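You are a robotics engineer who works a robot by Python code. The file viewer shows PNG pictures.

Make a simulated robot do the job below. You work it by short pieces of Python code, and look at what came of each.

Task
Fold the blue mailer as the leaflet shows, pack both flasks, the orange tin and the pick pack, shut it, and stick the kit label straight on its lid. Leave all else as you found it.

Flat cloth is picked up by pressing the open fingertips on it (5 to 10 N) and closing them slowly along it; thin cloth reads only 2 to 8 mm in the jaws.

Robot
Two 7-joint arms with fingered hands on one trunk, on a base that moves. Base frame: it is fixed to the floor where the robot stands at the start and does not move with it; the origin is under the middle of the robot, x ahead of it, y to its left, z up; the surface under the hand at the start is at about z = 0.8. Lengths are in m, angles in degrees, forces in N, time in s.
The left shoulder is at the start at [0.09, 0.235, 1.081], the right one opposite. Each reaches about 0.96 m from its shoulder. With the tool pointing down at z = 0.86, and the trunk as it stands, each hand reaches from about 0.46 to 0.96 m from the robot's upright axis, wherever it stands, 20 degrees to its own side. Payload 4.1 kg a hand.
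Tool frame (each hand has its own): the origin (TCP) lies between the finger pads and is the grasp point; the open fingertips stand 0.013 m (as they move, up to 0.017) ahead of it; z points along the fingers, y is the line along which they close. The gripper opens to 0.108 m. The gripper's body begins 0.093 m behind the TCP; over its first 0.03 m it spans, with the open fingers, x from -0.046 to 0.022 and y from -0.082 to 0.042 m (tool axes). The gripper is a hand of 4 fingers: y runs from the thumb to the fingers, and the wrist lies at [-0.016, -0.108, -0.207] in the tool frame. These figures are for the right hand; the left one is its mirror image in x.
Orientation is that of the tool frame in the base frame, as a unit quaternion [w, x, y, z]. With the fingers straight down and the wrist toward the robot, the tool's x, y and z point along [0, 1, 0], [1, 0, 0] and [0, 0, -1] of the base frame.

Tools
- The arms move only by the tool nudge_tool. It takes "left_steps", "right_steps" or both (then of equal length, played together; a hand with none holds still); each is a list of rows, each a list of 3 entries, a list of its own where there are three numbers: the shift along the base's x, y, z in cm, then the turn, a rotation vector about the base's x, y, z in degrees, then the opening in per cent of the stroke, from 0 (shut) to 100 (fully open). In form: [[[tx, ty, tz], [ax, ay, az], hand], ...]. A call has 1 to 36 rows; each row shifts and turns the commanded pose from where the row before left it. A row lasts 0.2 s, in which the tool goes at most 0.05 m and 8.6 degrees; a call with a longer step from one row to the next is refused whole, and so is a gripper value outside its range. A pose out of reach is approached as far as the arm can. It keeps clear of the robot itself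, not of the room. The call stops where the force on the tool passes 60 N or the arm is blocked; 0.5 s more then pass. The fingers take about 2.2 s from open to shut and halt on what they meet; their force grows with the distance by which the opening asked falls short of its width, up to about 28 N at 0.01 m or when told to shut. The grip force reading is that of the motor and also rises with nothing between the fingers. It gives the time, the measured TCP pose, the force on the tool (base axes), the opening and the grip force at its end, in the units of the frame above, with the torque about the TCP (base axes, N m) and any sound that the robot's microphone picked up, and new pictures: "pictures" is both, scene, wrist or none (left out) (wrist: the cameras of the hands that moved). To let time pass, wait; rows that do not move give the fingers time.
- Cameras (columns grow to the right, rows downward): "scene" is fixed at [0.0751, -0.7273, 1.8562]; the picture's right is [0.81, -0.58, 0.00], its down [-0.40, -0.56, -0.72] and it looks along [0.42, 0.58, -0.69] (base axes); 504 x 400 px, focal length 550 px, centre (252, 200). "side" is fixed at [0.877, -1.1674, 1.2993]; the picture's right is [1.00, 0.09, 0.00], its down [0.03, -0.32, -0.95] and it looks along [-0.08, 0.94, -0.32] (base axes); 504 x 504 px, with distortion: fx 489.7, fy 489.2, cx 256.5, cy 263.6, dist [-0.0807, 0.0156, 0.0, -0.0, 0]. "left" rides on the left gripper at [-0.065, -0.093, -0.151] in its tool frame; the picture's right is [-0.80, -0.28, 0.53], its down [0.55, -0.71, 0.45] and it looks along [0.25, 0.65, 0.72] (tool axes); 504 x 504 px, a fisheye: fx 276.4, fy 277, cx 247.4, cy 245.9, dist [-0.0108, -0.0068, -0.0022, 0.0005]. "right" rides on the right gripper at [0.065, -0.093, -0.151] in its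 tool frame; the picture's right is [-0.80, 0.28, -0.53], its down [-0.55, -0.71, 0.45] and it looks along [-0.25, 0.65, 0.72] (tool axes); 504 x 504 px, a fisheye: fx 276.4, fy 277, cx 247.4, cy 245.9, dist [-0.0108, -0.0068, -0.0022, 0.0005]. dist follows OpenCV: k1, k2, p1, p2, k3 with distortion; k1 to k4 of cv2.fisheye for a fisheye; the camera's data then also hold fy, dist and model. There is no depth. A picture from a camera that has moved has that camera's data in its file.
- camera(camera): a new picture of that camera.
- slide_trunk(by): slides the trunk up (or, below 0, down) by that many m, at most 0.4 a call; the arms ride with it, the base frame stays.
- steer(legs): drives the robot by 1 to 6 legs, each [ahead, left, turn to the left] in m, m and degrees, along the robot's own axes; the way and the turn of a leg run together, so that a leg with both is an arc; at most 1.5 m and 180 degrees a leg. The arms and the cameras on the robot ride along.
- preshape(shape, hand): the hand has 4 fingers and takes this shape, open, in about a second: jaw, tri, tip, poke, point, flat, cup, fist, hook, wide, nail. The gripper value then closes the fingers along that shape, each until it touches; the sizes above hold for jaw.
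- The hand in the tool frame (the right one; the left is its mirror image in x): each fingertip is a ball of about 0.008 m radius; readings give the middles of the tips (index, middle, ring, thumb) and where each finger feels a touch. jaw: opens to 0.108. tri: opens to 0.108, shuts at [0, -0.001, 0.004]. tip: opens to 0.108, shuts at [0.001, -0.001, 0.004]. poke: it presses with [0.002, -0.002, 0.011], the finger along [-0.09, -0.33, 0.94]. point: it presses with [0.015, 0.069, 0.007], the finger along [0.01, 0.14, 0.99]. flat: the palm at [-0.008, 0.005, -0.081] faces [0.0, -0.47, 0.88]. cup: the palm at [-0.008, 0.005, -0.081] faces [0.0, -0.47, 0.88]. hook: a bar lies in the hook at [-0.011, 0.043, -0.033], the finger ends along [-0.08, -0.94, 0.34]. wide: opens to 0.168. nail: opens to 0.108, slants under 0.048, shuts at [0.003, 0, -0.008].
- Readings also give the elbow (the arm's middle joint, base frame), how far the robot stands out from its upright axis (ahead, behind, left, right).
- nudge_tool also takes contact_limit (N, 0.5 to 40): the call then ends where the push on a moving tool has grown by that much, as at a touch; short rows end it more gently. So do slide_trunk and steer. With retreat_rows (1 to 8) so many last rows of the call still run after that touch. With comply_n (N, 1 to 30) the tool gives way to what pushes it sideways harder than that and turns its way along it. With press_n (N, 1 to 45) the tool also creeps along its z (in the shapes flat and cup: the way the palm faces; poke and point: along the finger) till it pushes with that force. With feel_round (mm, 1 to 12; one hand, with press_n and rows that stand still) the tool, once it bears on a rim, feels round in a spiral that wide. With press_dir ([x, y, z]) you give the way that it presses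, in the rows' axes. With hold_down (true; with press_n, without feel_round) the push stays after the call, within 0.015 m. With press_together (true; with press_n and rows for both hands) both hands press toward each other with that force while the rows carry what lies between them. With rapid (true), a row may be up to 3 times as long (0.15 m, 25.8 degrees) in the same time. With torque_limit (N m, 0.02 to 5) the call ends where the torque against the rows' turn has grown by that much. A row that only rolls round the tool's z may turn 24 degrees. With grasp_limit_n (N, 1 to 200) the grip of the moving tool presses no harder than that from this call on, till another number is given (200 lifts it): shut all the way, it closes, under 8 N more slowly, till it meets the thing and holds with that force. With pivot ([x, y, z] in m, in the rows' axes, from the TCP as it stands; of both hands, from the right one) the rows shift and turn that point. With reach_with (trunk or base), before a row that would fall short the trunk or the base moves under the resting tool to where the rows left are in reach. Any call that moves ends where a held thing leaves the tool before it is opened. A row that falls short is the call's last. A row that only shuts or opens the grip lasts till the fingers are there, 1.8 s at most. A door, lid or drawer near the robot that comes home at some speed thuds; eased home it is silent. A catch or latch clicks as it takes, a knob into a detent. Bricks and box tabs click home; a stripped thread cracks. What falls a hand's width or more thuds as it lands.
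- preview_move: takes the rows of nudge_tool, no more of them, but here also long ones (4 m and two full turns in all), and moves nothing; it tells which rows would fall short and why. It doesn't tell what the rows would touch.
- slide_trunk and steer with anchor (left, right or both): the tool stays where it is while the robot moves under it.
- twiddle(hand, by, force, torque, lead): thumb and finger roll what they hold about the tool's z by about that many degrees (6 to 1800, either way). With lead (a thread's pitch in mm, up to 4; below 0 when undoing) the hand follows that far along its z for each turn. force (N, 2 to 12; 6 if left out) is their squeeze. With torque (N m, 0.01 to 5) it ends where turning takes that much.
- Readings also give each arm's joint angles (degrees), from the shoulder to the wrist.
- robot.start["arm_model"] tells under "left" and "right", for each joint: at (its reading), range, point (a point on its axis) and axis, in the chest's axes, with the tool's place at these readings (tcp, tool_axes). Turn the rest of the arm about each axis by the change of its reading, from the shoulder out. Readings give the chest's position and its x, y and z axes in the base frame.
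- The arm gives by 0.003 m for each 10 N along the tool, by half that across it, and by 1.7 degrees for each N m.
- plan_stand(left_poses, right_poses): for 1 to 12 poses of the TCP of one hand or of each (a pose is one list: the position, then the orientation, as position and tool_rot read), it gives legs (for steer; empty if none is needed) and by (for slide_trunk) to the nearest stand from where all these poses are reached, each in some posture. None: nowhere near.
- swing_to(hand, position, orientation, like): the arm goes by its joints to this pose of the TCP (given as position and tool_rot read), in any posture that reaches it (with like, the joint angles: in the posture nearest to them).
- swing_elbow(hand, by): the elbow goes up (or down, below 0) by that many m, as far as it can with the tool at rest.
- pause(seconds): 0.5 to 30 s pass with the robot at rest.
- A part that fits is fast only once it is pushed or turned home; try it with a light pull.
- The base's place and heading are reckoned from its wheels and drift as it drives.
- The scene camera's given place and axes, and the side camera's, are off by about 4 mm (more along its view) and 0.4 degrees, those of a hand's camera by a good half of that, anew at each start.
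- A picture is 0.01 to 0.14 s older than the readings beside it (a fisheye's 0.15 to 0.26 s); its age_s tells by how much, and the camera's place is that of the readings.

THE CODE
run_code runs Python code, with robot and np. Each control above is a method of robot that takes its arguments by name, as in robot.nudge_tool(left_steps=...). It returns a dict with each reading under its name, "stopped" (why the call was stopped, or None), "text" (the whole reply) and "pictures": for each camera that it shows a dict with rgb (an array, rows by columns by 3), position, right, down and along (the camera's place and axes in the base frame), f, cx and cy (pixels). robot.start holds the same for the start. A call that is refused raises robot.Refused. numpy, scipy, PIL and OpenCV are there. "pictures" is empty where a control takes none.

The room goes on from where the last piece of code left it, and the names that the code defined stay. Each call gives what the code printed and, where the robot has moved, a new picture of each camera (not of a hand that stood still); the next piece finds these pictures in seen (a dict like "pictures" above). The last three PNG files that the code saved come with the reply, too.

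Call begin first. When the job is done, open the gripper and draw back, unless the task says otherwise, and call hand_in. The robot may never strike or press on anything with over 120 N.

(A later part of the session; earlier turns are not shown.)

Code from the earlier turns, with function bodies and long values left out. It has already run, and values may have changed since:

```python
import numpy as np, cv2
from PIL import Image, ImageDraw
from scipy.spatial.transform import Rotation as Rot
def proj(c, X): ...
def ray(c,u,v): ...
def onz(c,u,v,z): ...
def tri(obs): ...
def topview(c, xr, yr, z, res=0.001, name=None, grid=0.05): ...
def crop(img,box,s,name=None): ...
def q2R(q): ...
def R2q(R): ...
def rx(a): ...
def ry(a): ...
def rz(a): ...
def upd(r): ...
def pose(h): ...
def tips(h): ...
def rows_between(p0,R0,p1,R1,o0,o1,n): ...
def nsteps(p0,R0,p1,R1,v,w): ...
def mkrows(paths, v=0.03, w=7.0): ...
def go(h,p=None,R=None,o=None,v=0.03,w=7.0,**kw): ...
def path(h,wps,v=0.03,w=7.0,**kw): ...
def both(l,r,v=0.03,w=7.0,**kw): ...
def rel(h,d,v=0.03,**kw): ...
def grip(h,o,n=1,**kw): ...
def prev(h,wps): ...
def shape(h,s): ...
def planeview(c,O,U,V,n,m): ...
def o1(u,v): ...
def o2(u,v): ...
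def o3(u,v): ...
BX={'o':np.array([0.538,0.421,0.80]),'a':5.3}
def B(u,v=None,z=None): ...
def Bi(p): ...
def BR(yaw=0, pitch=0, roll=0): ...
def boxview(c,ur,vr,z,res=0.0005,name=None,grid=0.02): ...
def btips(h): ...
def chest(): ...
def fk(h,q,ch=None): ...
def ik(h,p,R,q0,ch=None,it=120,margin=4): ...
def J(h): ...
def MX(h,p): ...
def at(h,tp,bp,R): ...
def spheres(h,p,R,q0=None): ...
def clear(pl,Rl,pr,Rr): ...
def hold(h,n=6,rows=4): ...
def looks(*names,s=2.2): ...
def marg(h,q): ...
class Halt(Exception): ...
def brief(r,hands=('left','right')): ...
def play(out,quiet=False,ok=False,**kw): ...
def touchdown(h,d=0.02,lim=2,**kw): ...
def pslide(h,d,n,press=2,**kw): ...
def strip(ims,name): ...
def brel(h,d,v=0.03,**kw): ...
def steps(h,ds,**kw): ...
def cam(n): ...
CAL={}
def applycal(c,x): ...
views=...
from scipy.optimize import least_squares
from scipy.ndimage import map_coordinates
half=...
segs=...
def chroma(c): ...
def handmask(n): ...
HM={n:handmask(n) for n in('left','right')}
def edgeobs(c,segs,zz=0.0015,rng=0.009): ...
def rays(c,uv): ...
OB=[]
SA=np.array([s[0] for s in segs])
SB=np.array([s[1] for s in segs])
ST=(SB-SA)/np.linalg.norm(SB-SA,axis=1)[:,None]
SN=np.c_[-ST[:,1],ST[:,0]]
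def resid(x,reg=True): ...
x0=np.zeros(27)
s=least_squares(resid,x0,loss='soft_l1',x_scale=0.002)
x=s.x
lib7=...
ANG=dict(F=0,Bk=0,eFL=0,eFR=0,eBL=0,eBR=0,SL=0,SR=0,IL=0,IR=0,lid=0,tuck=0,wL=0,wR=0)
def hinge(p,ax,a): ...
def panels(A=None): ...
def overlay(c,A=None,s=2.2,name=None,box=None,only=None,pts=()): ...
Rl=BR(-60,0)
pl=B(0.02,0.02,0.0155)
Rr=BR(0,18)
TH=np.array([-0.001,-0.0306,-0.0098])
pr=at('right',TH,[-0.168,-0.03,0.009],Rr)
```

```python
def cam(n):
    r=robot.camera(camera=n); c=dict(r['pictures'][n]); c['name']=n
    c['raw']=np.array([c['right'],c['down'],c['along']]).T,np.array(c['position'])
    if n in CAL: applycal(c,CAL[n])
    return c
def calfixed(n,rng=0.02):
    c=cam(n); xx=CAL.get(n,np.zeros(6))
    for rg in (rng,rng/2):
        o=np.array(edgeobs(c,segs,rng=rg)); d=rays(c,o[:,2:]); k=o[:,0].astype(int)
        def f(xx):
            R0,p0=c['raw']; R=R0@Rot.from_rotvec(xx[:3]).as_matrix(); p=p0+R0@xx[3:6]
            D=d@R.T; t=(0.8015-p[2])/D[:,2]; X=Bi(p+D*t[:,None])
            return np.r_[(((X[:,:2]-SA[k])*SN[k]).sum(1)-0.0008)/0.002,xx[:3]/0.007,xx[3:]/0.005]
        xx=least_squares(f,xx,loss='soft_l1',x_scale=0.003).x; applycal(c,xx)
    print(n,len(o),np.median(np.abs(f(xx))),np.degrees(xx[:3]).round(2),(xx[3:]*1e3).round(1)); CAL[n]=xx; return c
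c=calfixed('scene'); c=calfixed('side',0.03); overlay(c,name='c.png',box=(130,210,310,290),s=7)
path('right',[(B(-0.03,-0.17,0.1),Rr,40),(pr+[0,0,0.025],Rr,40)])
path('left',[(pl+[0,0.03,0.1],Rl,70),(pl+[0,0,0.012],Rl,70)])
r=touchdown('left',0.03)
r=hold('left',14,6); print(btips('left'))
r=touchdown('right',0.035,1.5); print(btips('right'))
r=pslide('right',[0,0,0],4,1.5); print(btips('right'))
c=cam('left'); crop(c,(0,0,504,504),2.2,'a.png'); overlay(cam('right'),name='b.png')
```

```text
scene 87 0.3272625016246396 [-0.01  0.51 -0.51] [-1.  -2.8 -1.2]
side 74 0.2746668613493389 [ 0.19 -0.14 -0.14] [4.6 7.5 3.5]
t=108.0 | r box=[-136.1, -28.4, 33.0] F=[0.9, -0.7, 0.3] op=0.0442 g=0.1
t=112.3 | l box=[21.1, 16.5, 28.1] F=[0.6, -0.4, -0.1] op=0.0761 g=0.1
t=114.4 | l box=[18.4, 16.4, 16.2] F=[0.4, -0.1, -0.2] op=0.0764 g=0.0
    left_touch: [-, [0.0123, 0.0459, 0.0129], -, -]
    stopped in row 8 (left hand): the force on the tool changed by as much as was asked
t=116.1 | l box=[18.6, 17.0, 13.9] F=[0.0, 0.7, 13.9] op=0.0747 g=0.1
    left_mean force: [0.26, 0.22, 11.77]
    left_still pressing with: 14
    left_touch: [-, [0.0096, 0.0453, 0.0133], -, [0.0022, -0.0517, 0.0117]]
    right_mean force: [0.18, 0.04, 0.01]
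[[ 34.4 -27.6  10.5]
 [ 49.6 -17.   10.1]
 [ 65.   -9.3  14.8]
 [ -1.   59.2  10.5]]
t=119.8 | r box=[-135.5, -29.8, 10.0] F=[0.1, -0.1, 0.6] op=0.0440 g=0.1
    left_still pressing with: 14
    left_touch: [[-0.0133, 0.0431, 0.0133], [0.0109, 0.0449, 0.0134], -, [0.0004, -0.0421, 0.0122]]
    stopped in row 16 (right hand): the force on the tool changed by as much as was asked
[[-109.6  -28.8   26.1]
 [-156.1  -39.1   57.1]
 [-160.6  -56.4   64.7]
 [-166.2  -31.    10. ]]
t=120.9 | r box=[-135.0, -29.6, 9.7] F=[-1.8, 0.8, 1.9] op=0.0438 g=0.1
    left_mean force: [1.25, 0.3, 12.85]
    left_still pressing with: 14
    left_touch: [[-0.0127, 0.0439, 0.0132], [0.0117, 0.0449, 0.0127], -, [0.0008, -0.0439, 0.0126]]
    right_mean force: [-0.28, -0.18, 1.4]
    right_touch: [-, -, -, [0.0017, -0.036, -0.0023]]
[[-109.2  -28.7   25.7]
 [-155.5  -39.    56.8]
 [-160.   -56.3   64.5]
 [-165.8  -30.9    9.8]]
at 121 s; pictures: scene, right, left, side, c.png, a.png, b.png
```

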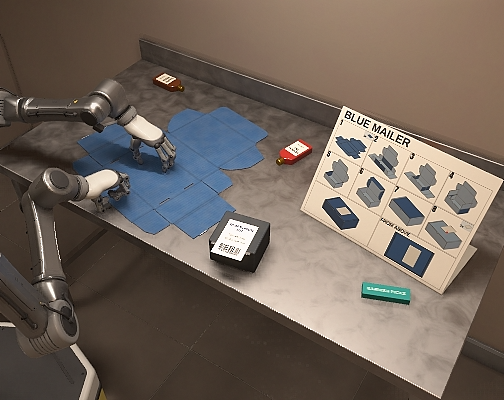

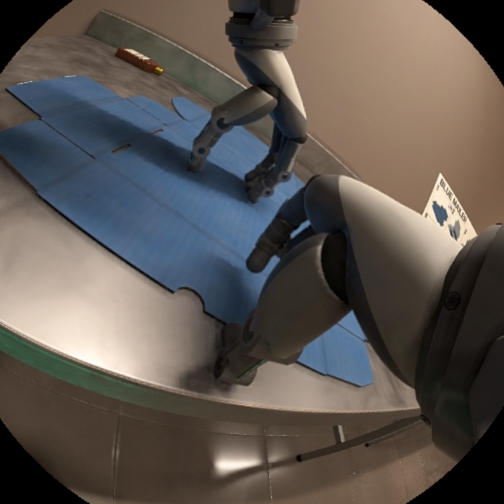

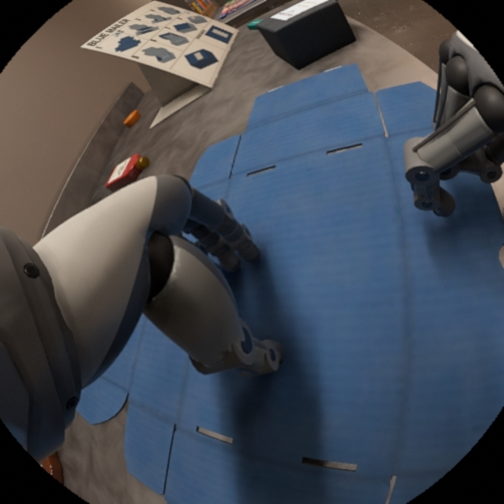

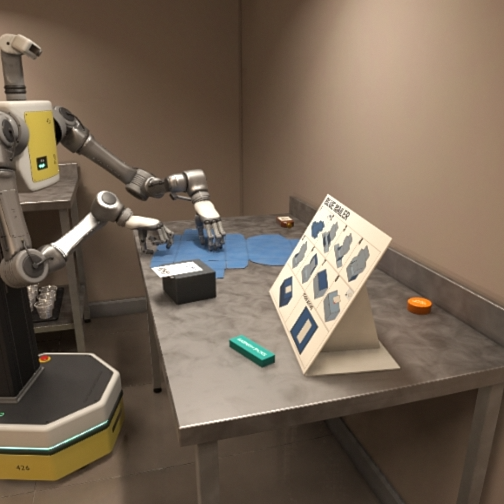

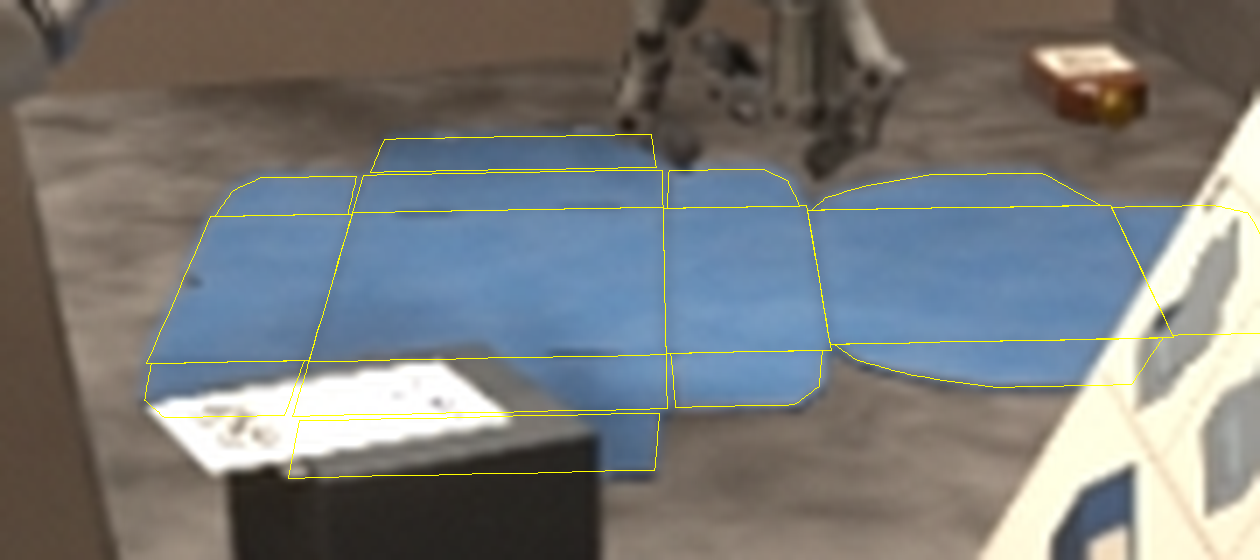

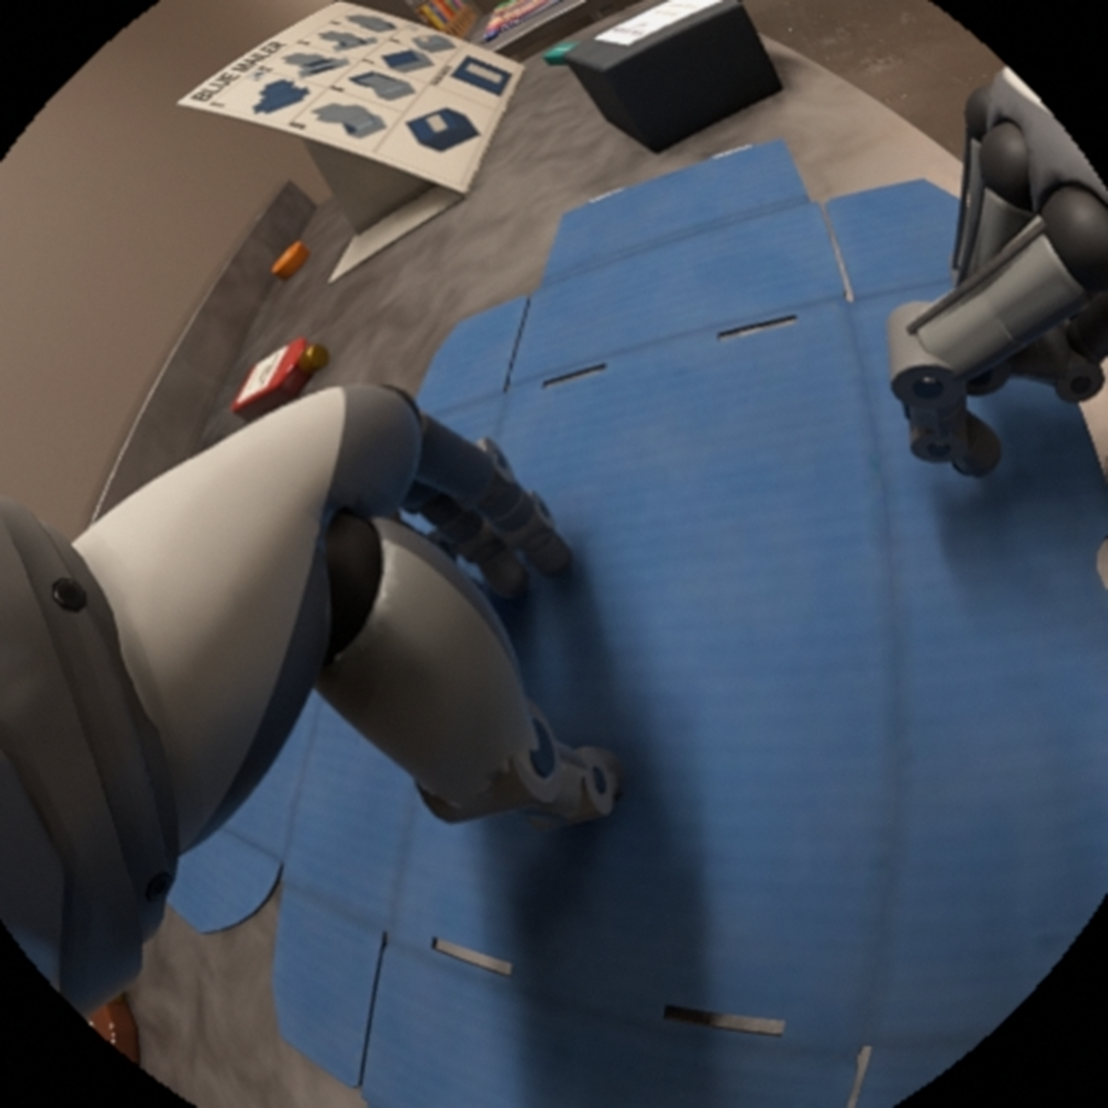

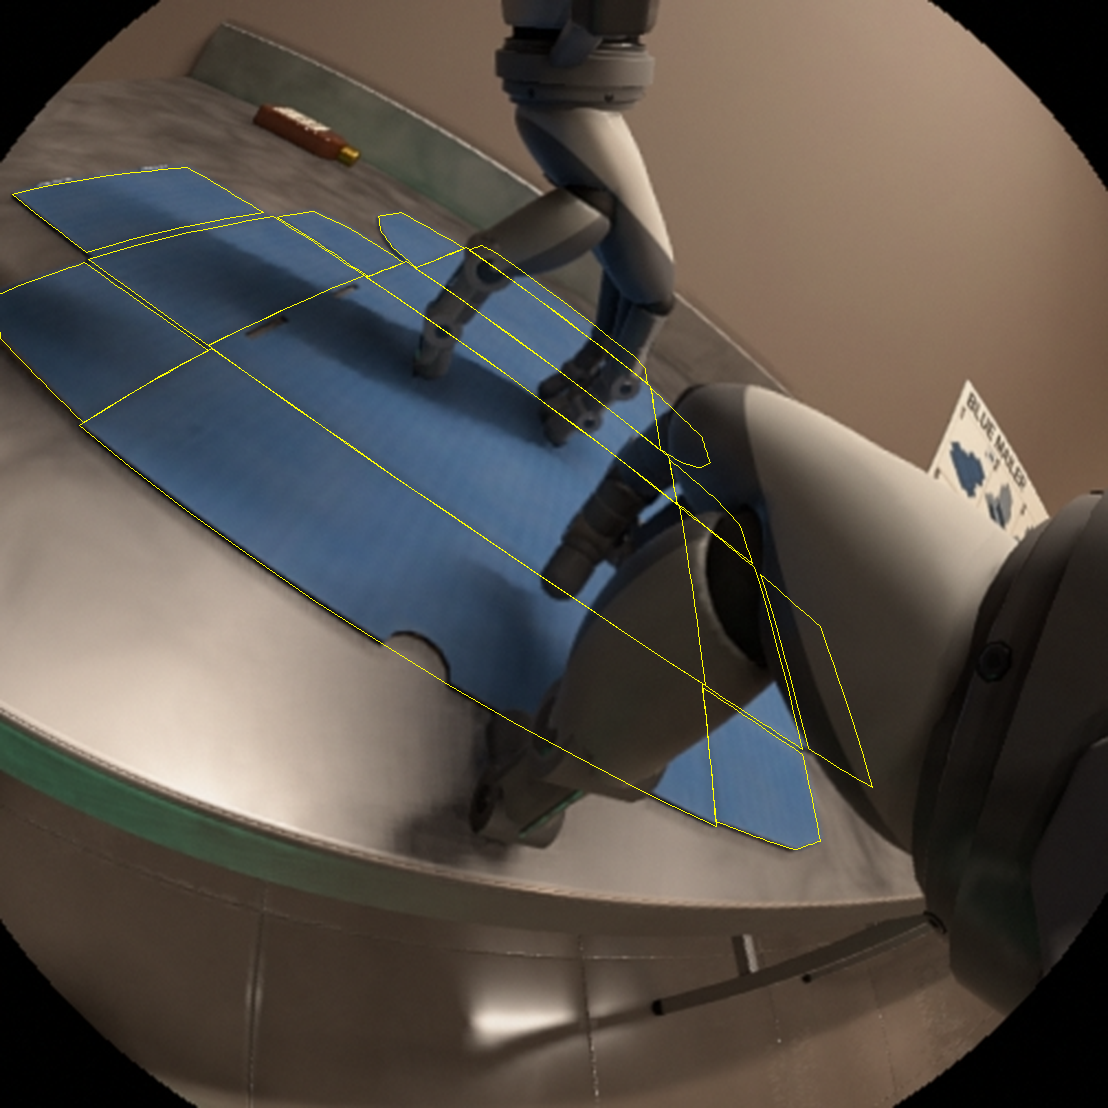

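```python
U=rz(BX['a'])@np.array([1.,0,0])
r=steps('right',[[0,0,0.0002]],quiet=True)
r=brel('right',[0.014,0,0],v=0.001,contact_limit=3,ok=True); print(btips('right')[3])
r=steps('right',[[0,0,0]]*4,press_n=5,press_dir=U.tolist()); print(btips('right')[3])
r=steps('right',[[0,0,0.001]]*8,press_n=5,press_dir=U.tolist()); print(btips('right')[3])
overlay(cam('right'),name='b.png',only=['F','base'])
```

```text
t=123.0 | r box=[-131.5, -28.9, 8.5] F=[-1.1, 0.1, 0.9] op=0.0445 g=0.0
    left_still pressing with: 14
    left_touch: [[-0.0127, 0.0446, 0.0131], [0.012, 0.0442, 0.0128], -, [0.0004, -0.0456, 0.0118]]
    right_touch: [-, -, -, [-0.0045, -0.0276, -0.0008]]
    stopped in row 6 (right hand): the force on the tool changed by as much as was asked
[-162.2  -30.2    8.6]
t=124.2 | r box=[-130.7, -29.7, 9.1] F=[-4.1, 0.0, 1.0] op=0.0441 g=0.0
    left_mean force: [0.94, -0.09, 12.68]
    left_still pressing with: 14
    left_touch: [[-0.0127, 0.044, 0.0128], [0.0115, 0.0443, 0.013], -, [-0.0001, -0.0446, 0.0119]]
    right_mean force: [-2.51, -0.56, 0.94]
    right_touch: [-, -, -, [-0.0047, -0.029, -0.0002]]
[-163.7  -31.4    8.9]
t=126.1 | r box=[-129.8, -28.3, 15.9] F=[-4.9, -0.8, -1.3] op=0.0441 g=0.1
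    left_still pressing with: 14
    left_touch: [[-0.0128, 0.0445, 0.0119], [0.0104, 0.0446, 0.0132], -, [0.0013, -0.0472, 0.0115]]
    right_touch: [-, -, -, [-0.007, -0.0267, -0.0001]]
[-162.7  -29.9   15.7]
at 126 s; pictures: scene, right, left, side, b.png
```

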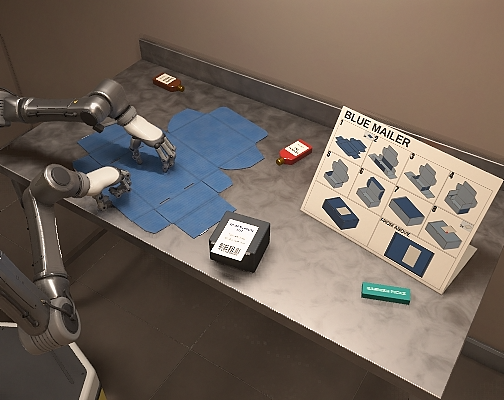

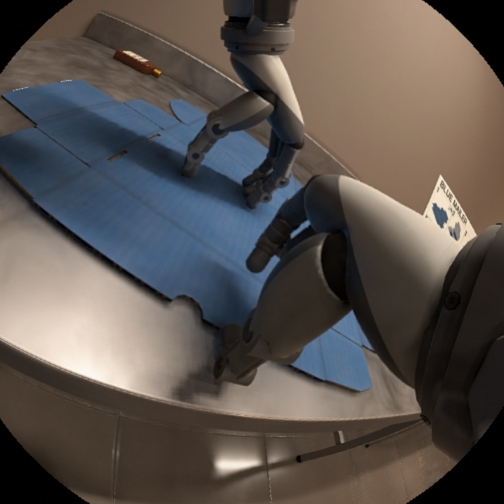

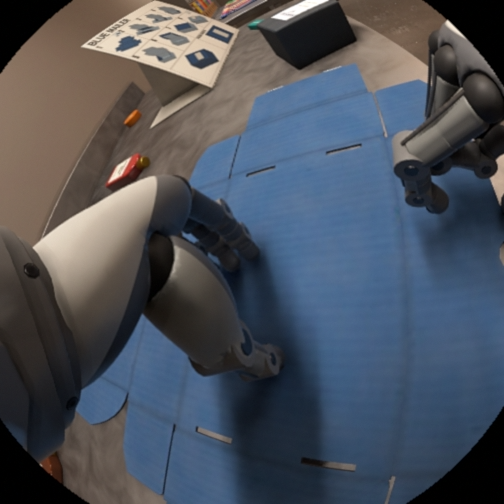

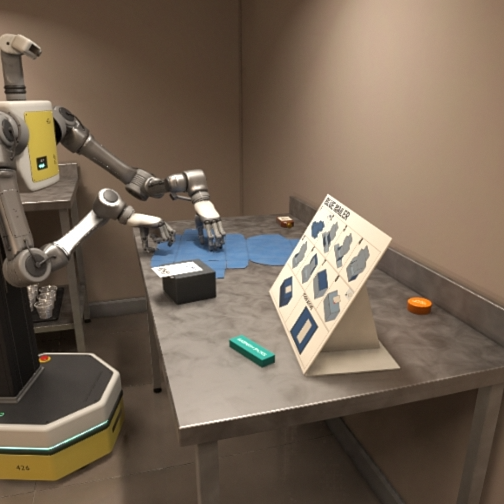

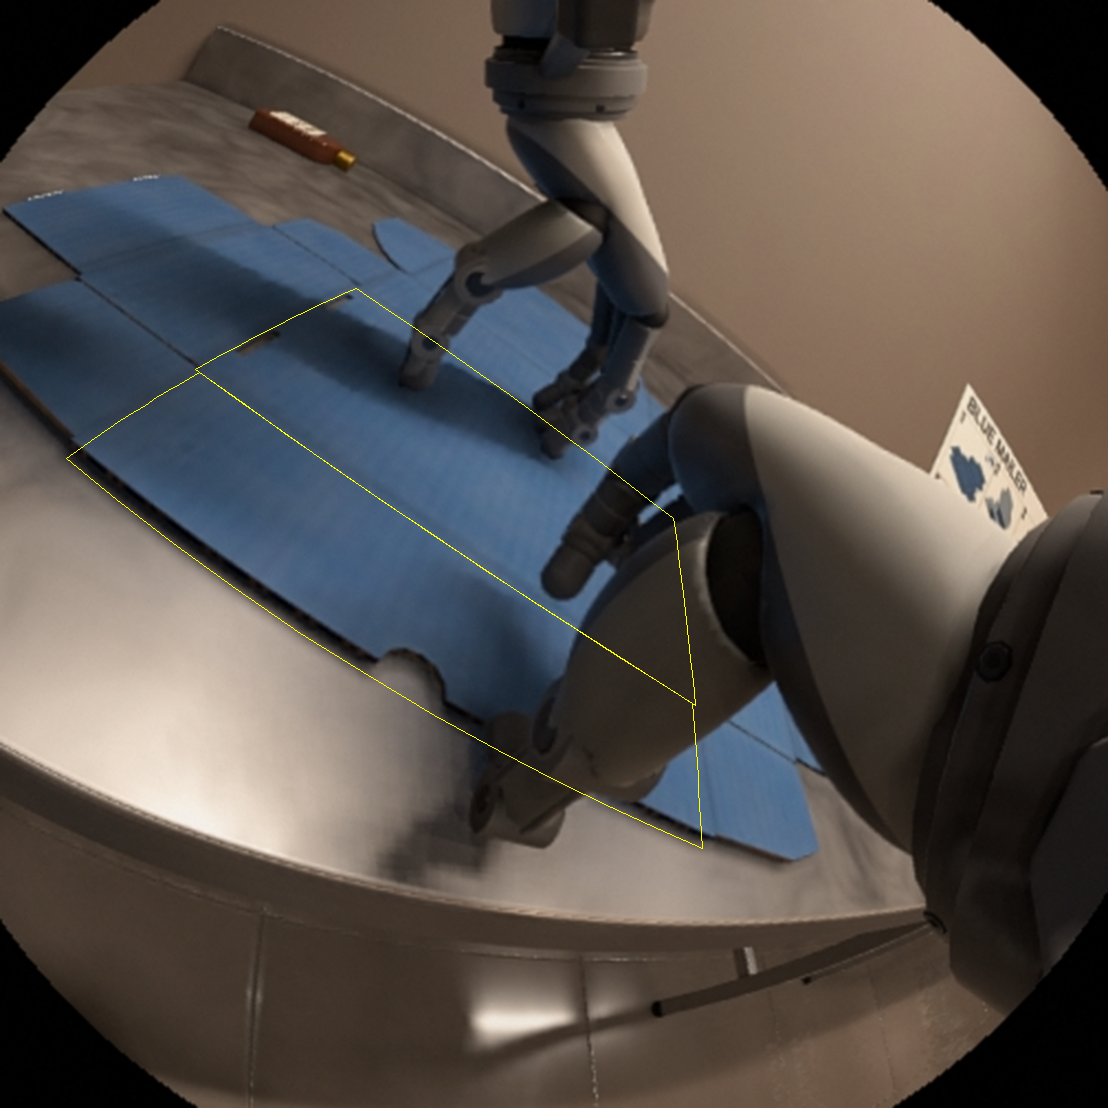

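```python
def arc(th,r=0.074): return np.array([-r*np.cos(np.radians(th)),0,r*np.sin(np.radians(th))])
ths=np.linspace(5.5,18,7)
r=steps('right',np.diff([arc(t) for t in ths],axis=0),press_n=4.5,press_dir=U.tolist()); print(btips('right')[3])
ths=np.linspace(18,30,7)
r=steps('right',np.diff([arc(t) for t in ths],axis=0),press_n=3,press_dir=U.tolist()); print(btips('right')[3])
r=upd(robot.pause(seconds=1)); brief(r)
overlay(cam('right'),dict(F=30),name='b.png',only=['F','base'])
overlay(cam('left'),dict(F=30),name='a.png',only=['F','base'])
```

```text
t=127.6 | r box=[-122.9, -28.9, 31.4] F=[0.5, -0.4, 0.1] op=0.0431 g=0.1
    left_still pressing with: 14
    left_touch: [[-0.013, 0.0453, 0.0118], [0.0105, 0.0436, 0.0122], -, [0.0008, -0.0468, 0.0118]]
[-152.8  -30.6   31.2]
t=129.2 | r box=[-111.8, -27.9, 46.0] F=[0.0, 0.7, -0.9] op=0.0431 g=0.1
    left_still pressing with: 14
    left_touch: [[-0.013, 0.0454, 0.0115], [0.0113, 0.0438, 0.0126], -, [0.0011, -0.0466, 0.0119]]
[-141.7  -29.5   45.8]
t=130.2 | l box=[18.8, 15.8, 14.7] F=[1.8, 1.5, 12.3] op=0.0693 g=0.8 | r box=[-111.9, -27.9, 45.9] F=[0.5, -0.6, -0.8] op=0.0431 g=0.0
    left_mean force: [1.18, 0.37, 13.31]
    left_still pressing with: 14
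    left_touch: [[-0.013, 0.0455, 0.012], [0.0112, 0.0439, 0.0128], -, [0.0004, -0.0467, 0.0119]]
    right_mean force: [-0.02, -0.22, -0.06]
at 130 s; pictures: scene, right, side, b.png, a.png
```

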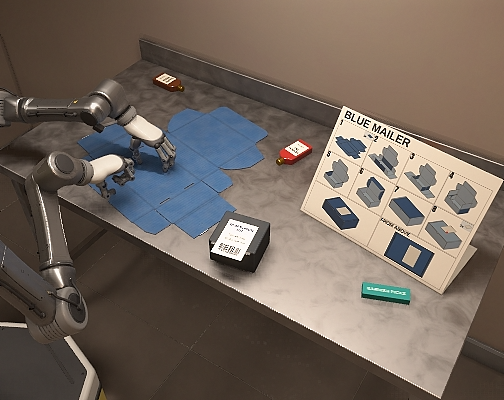

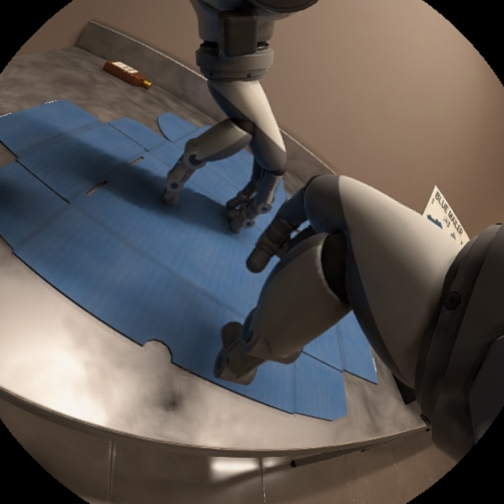

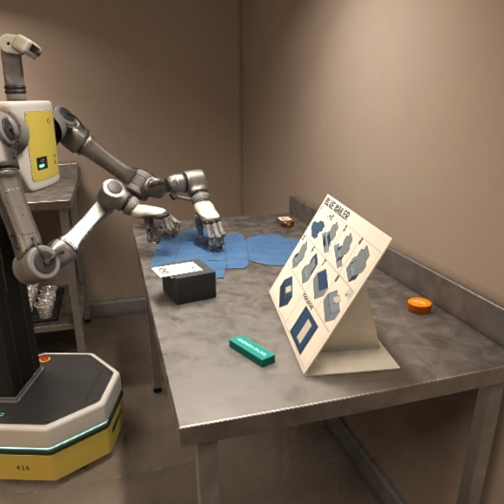

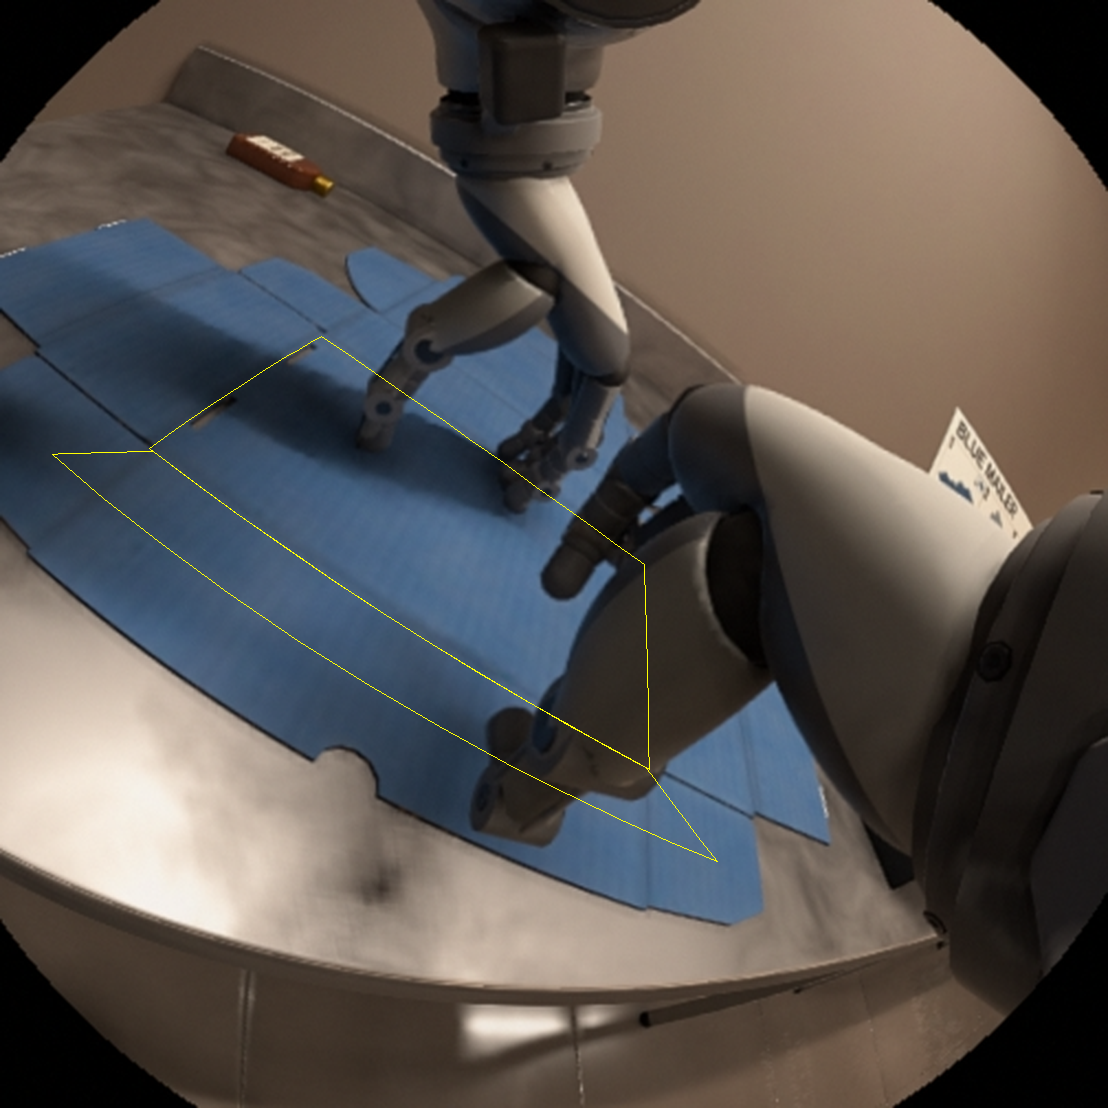

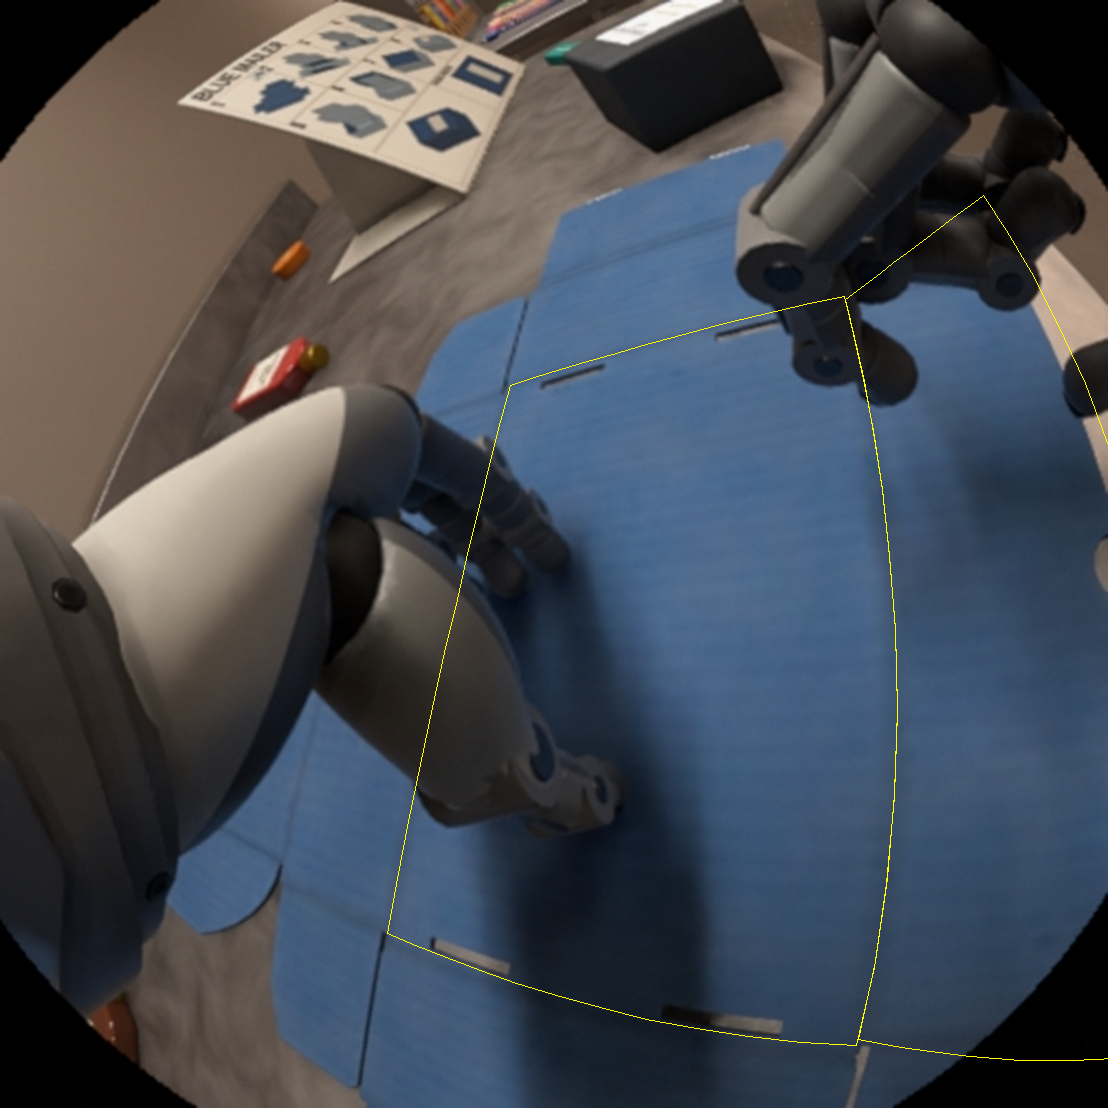

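```python
Rr=BR(0,16)
pr=at('right',TH,[-0.170,-0.04,0.009],Rr)
path('right',[(pr+[0,0,0.02],Rr,40),(pr+[0,0,0.005],Rr,40)])
r=hold('left',19,5)
r=touchdown('right',0.015,1.5); print(btips('right')[3])
r=brel('right',[0.016,0,0],v=0.001,contact_limit=3,ok=True); print(btips('right')[3])
r=steps('right',[[0,0,0]]*5,press_n=9,press_dir=U.tolist()); print(btips('right')[3])
ths=np.linspace(0,14,5)
r=steps('right',np.diff([arc(t) for t in ths],axis=0),press_n=9,press_dir=U.tolist()); print(btips('right')[3])
overlay(cam('right'),dict(F=14),name='b.png',only=['F','base'])
```

```text
t=131.8 | r box=[-141.4, -40.7, 13.9] F=[0.9, -0.3, -0.5] op=0.0431 g=0.0
    left_still pressing with: 14
    left_touch: [[-0.0136, 0.0448, 0.0122], [0.011, 0.044, 0.0134], -, [0.0011, -0.0471, 0.0118]]
t=132.9 | l box=[18.8, 15.7, 14.7] F=[1.0, 0.4, 18.4] op=0.0693 g=0.6
    left_mean force: [1.59, 0.79, 18.08]
    left_still pressing with: 19
    left_touch: [[-0.0127, 0.0448, 0.0117], [0.0108, 0.0443, 0.0128], -, [0.001, -0.0468, 0.0118]]
    right_mean force: [0.14, 0.01, -0.11]
t=134.5 | r box=[-139.2, -40.8, 8.8] F=[0.2, -0.1, 3.0] op=0.0431 g=0.1
    left_still pressing with: 19
    left_touch: [[-0.0121, 0.0444, 0.0124], [0.0111, 0.0437, 0.0126], -, [0.0015, -0.0469, 0.0123]]
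    right_touch: [-, -, -, [0.0022, -0.0346, -0.001]]
    stopped in row 5 (right hand): the force on the tool changed by as much as was asked
[-170.9  -41.8    8.7]
t=137.1 | r box=[-131.4, -38.9, 9.6] F=[-1.7, -1.7, 3.0] op=0.0434 g=0.0
    left_still pressing with: 19
    left_touch: [[-0.0131, 0.0444, 0.0122], [0.0099, 0.0437, 0.0122], -, [0.0019, -0.0478, 0.0118]]
    right_touch: [-, -, -, [-0.0008, -0.0304, 0.0004]]
    stopped in row 11 (right hand): the force on the tool changed by as much as was asked
[-162.   -40.4    9.2]
t=138.6 | r box=[-128.8, -40.0, 8.1] F=[-5.7, -0.5, 3.7] op=0.0452 g=0.0
    left_mean force: [2.21, 0.49, 18.36]
    left_still pressing with: 19
    left_touch: [[-0.0123, 0.0457, 0.0114], [0.0109, 0.0431, 0.0132], -, [0.0006, -0.047, 0.0116]]
    right_mean force: [-3.78, -0.6, 3.37]
    right_touch: [-, -, -, [-0.0028, -0.0307, -0.0015]]
[-161.8  -41.7    7.2]
t=139.9 | r box=[-126.9, -41.1, 23.2] F=[-7.8, -0.8, -1.3] op=0.0465 g=0.1
    left_still pressing with: 19
    left_touch: [[-0.013, 0.0458, 0.0119], [0.0092, 0.044, 0.0122], -, [0.0008, -0.0476, 0.0129]]
    right_touch: [-, -, -, [-0.0074, -0.0272, 0.0014]]
[-159.   -43.3   22.5]
at 140 s; pictures: scene, right, side, b.png
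```

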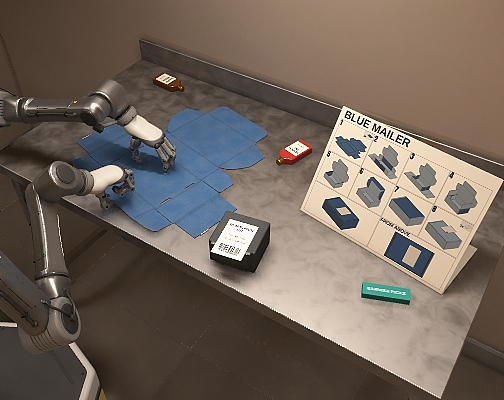

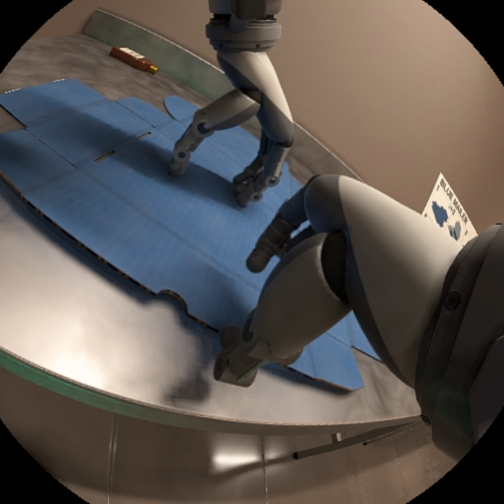

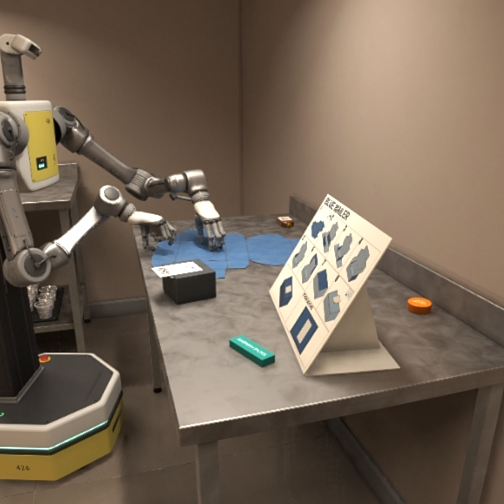

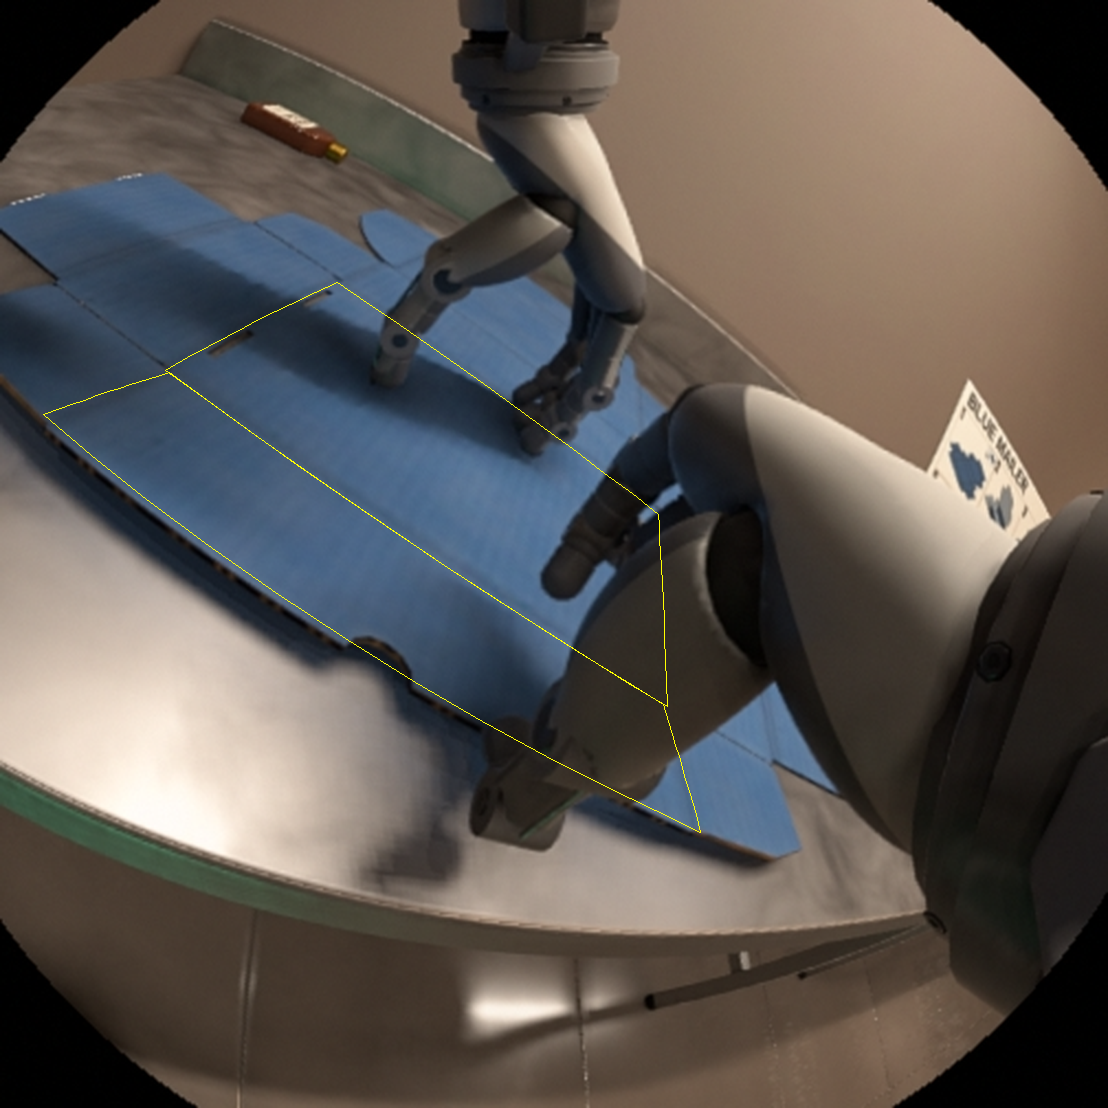

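```python
ths=np.linspace(12,50,10)
r=steps('right',np.diff([arc(t) for t in ths],axis=0),press_n=8,press_dir=U.tolist()); print(btips('right')[3])
overlay(cam('right'),dict(F=50),name='b.png',only=['F','base'])
overlay(cam('left'),dict(F=50),name='a.png',only=['F','base'])
```

```text
t=142.1 | r box=[-89.9, -40.2, 66.8] F=[0.2, -0.2, 0.4] op=0.0429 g=0.0
    left_still pressing with: 19
    left_touch: [[-0.0126, 0.0465, 0.0125], [0.0113, 0.0443, 0.0117], -, [0.0006, -0.0481, 0.0122]]
[-121.3  -41.4   67.5]
at 142 s; pictures: scene, right, side, b.png, a.png
```

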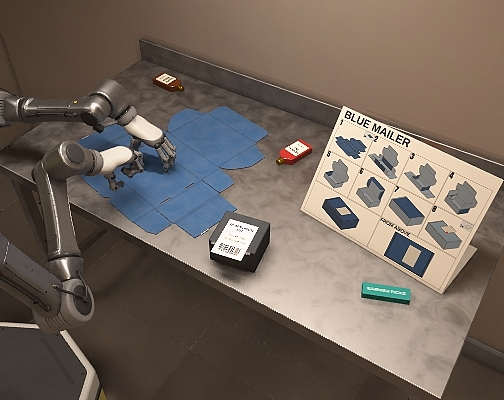

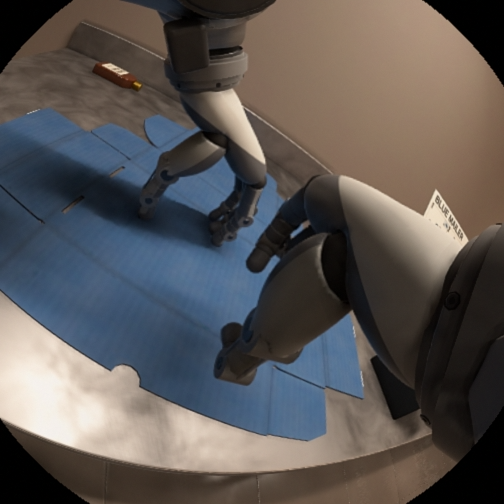

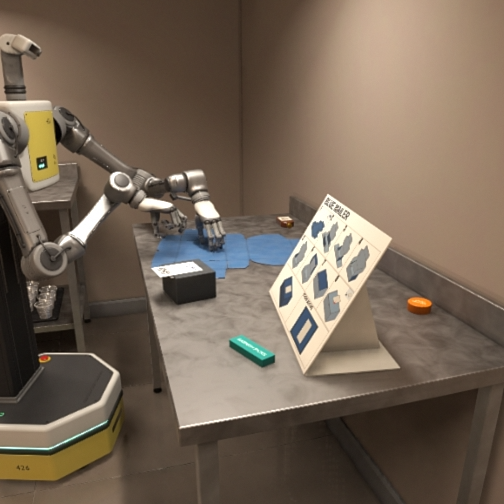

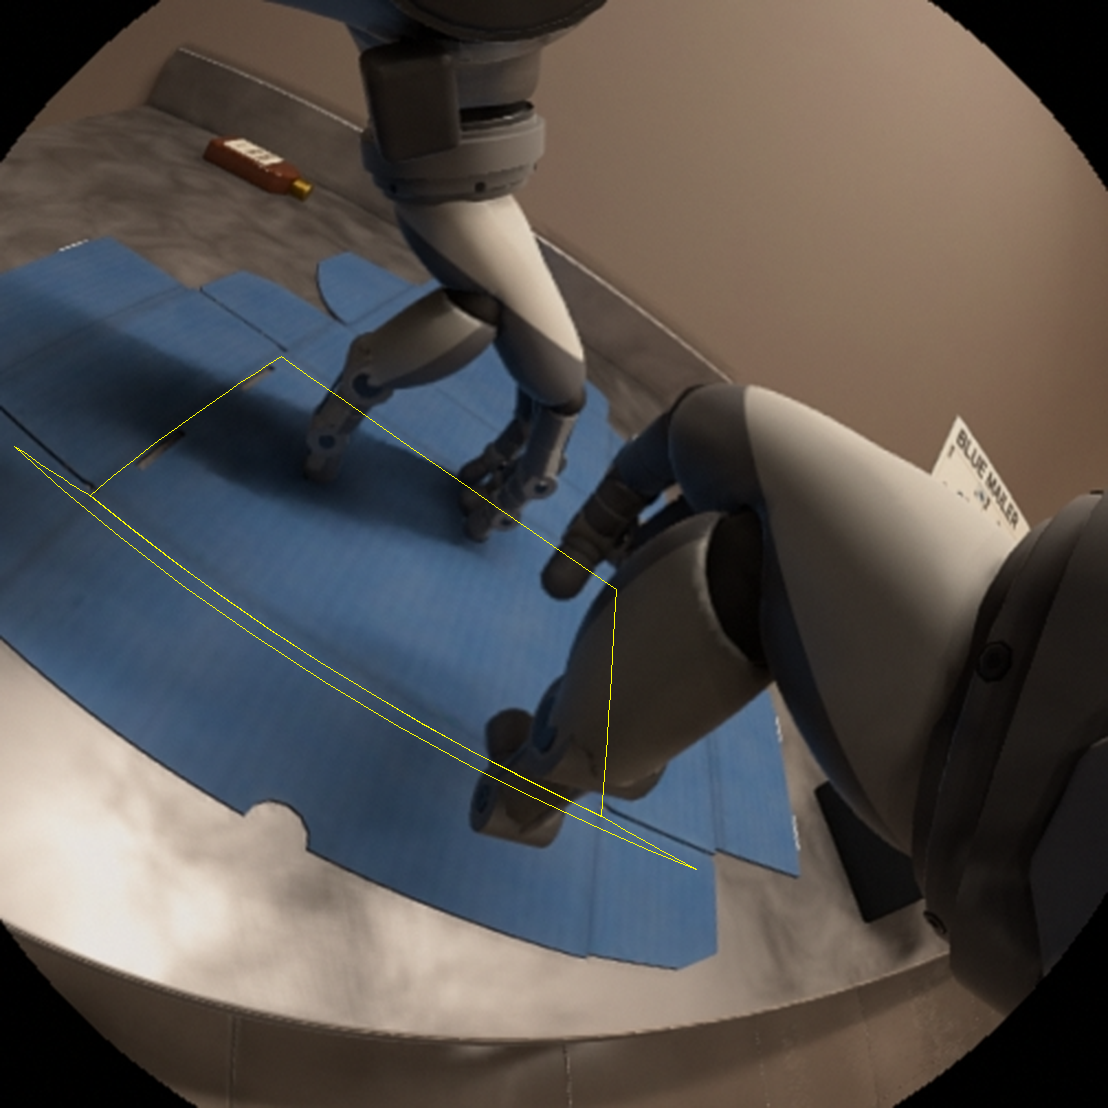

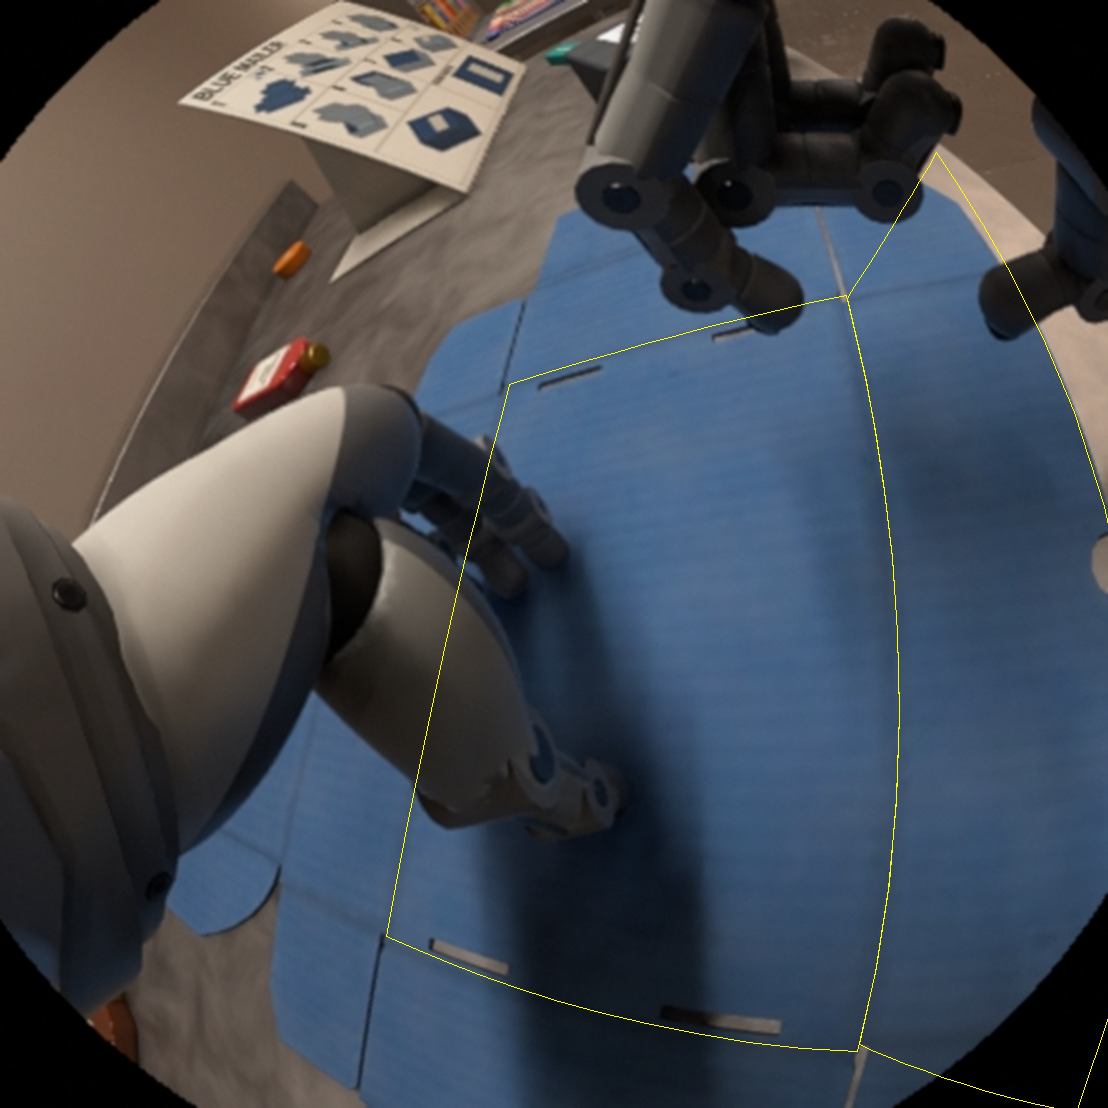

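```python
pr=at('right',TH,[-0.168,-0.04,0.009],Rr)
path('right',[(pr+[0,0,0.04],Rr,40),(pr+[0,0,0.005],Rr,40)],quiet=True)
r=touchdown('right',0.015,1.5,quiet=True); print(btips('right')[3])
r=brel('right',[0.016,0,0],v=0.001,contact_limit=3,ok=True,quiet=True); print(btips('right')[3])
ths=np.linspace(0,50,11)
ds=[[0.001,0,0]]*2+[[0,0,0]]*6+list(np.diff([arc(t,0.072) for t in ths],axis=0)+[0.0004,0,0])
r=steps('right',ds,press_n=9,press_dir=U.tolist()); print(btips('right')[3])
overlay(cam('right'),dict(F=50),name='b.png',only=['F','base'])
overlay(cam('left'),dict(F=50),name='a.png',only=['F','base'])
```

```text
t=144.7 | r box=[-134.4, -39.6, 7.5] F=[-0.5, -0.3, 0.7] op=0.0429 g=0.0
    left_still pressing with: 19
    left_touch: [[-0.0129, 0.046, 0.0118], [0.0102, 0.0445, 0.0118], -, [0.0015, -0.0475, 0.012]]
    stopped in row 5 (right hand): the force on the tool changed by as much as was asked
[-165.7  -41.     8.3]
t=147.6 | r box=[-128.3, -38.9, 8.3] F=[-3.4, -0.8, 0.9] op=0.0462 g=0.0
    left_still pressing with: 19
    left_touch: [[-0.0127, 0.047, 0.0121], [0.0111, 0.0444, 0.0121], -, [0.0013, -0.0479, 0.0124]]
    right_touch: [-, -, -, [-0.0058, -0.0277, 0.0003]]
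    stopped in row 12 (right hand): the force on the tool changed by as much as was asked
[-161.4  -40.5    7.8]
t=151.6 | r box=[-88.5, -38.2, 63.2] F=[-0.6, 0.3, 0.3] op=0.0429 g=0.1
    left_still pressing with: 19
    left_touch: [[-0.0126, 0.0478, 0.012], [0.01, 0.0434, 0.0124], -, [0.0011, -0.0488, 0.0115]]
[-120.   -38.4   63.5]
at 152 s; pictures: scene, side, b.png, a.png
```

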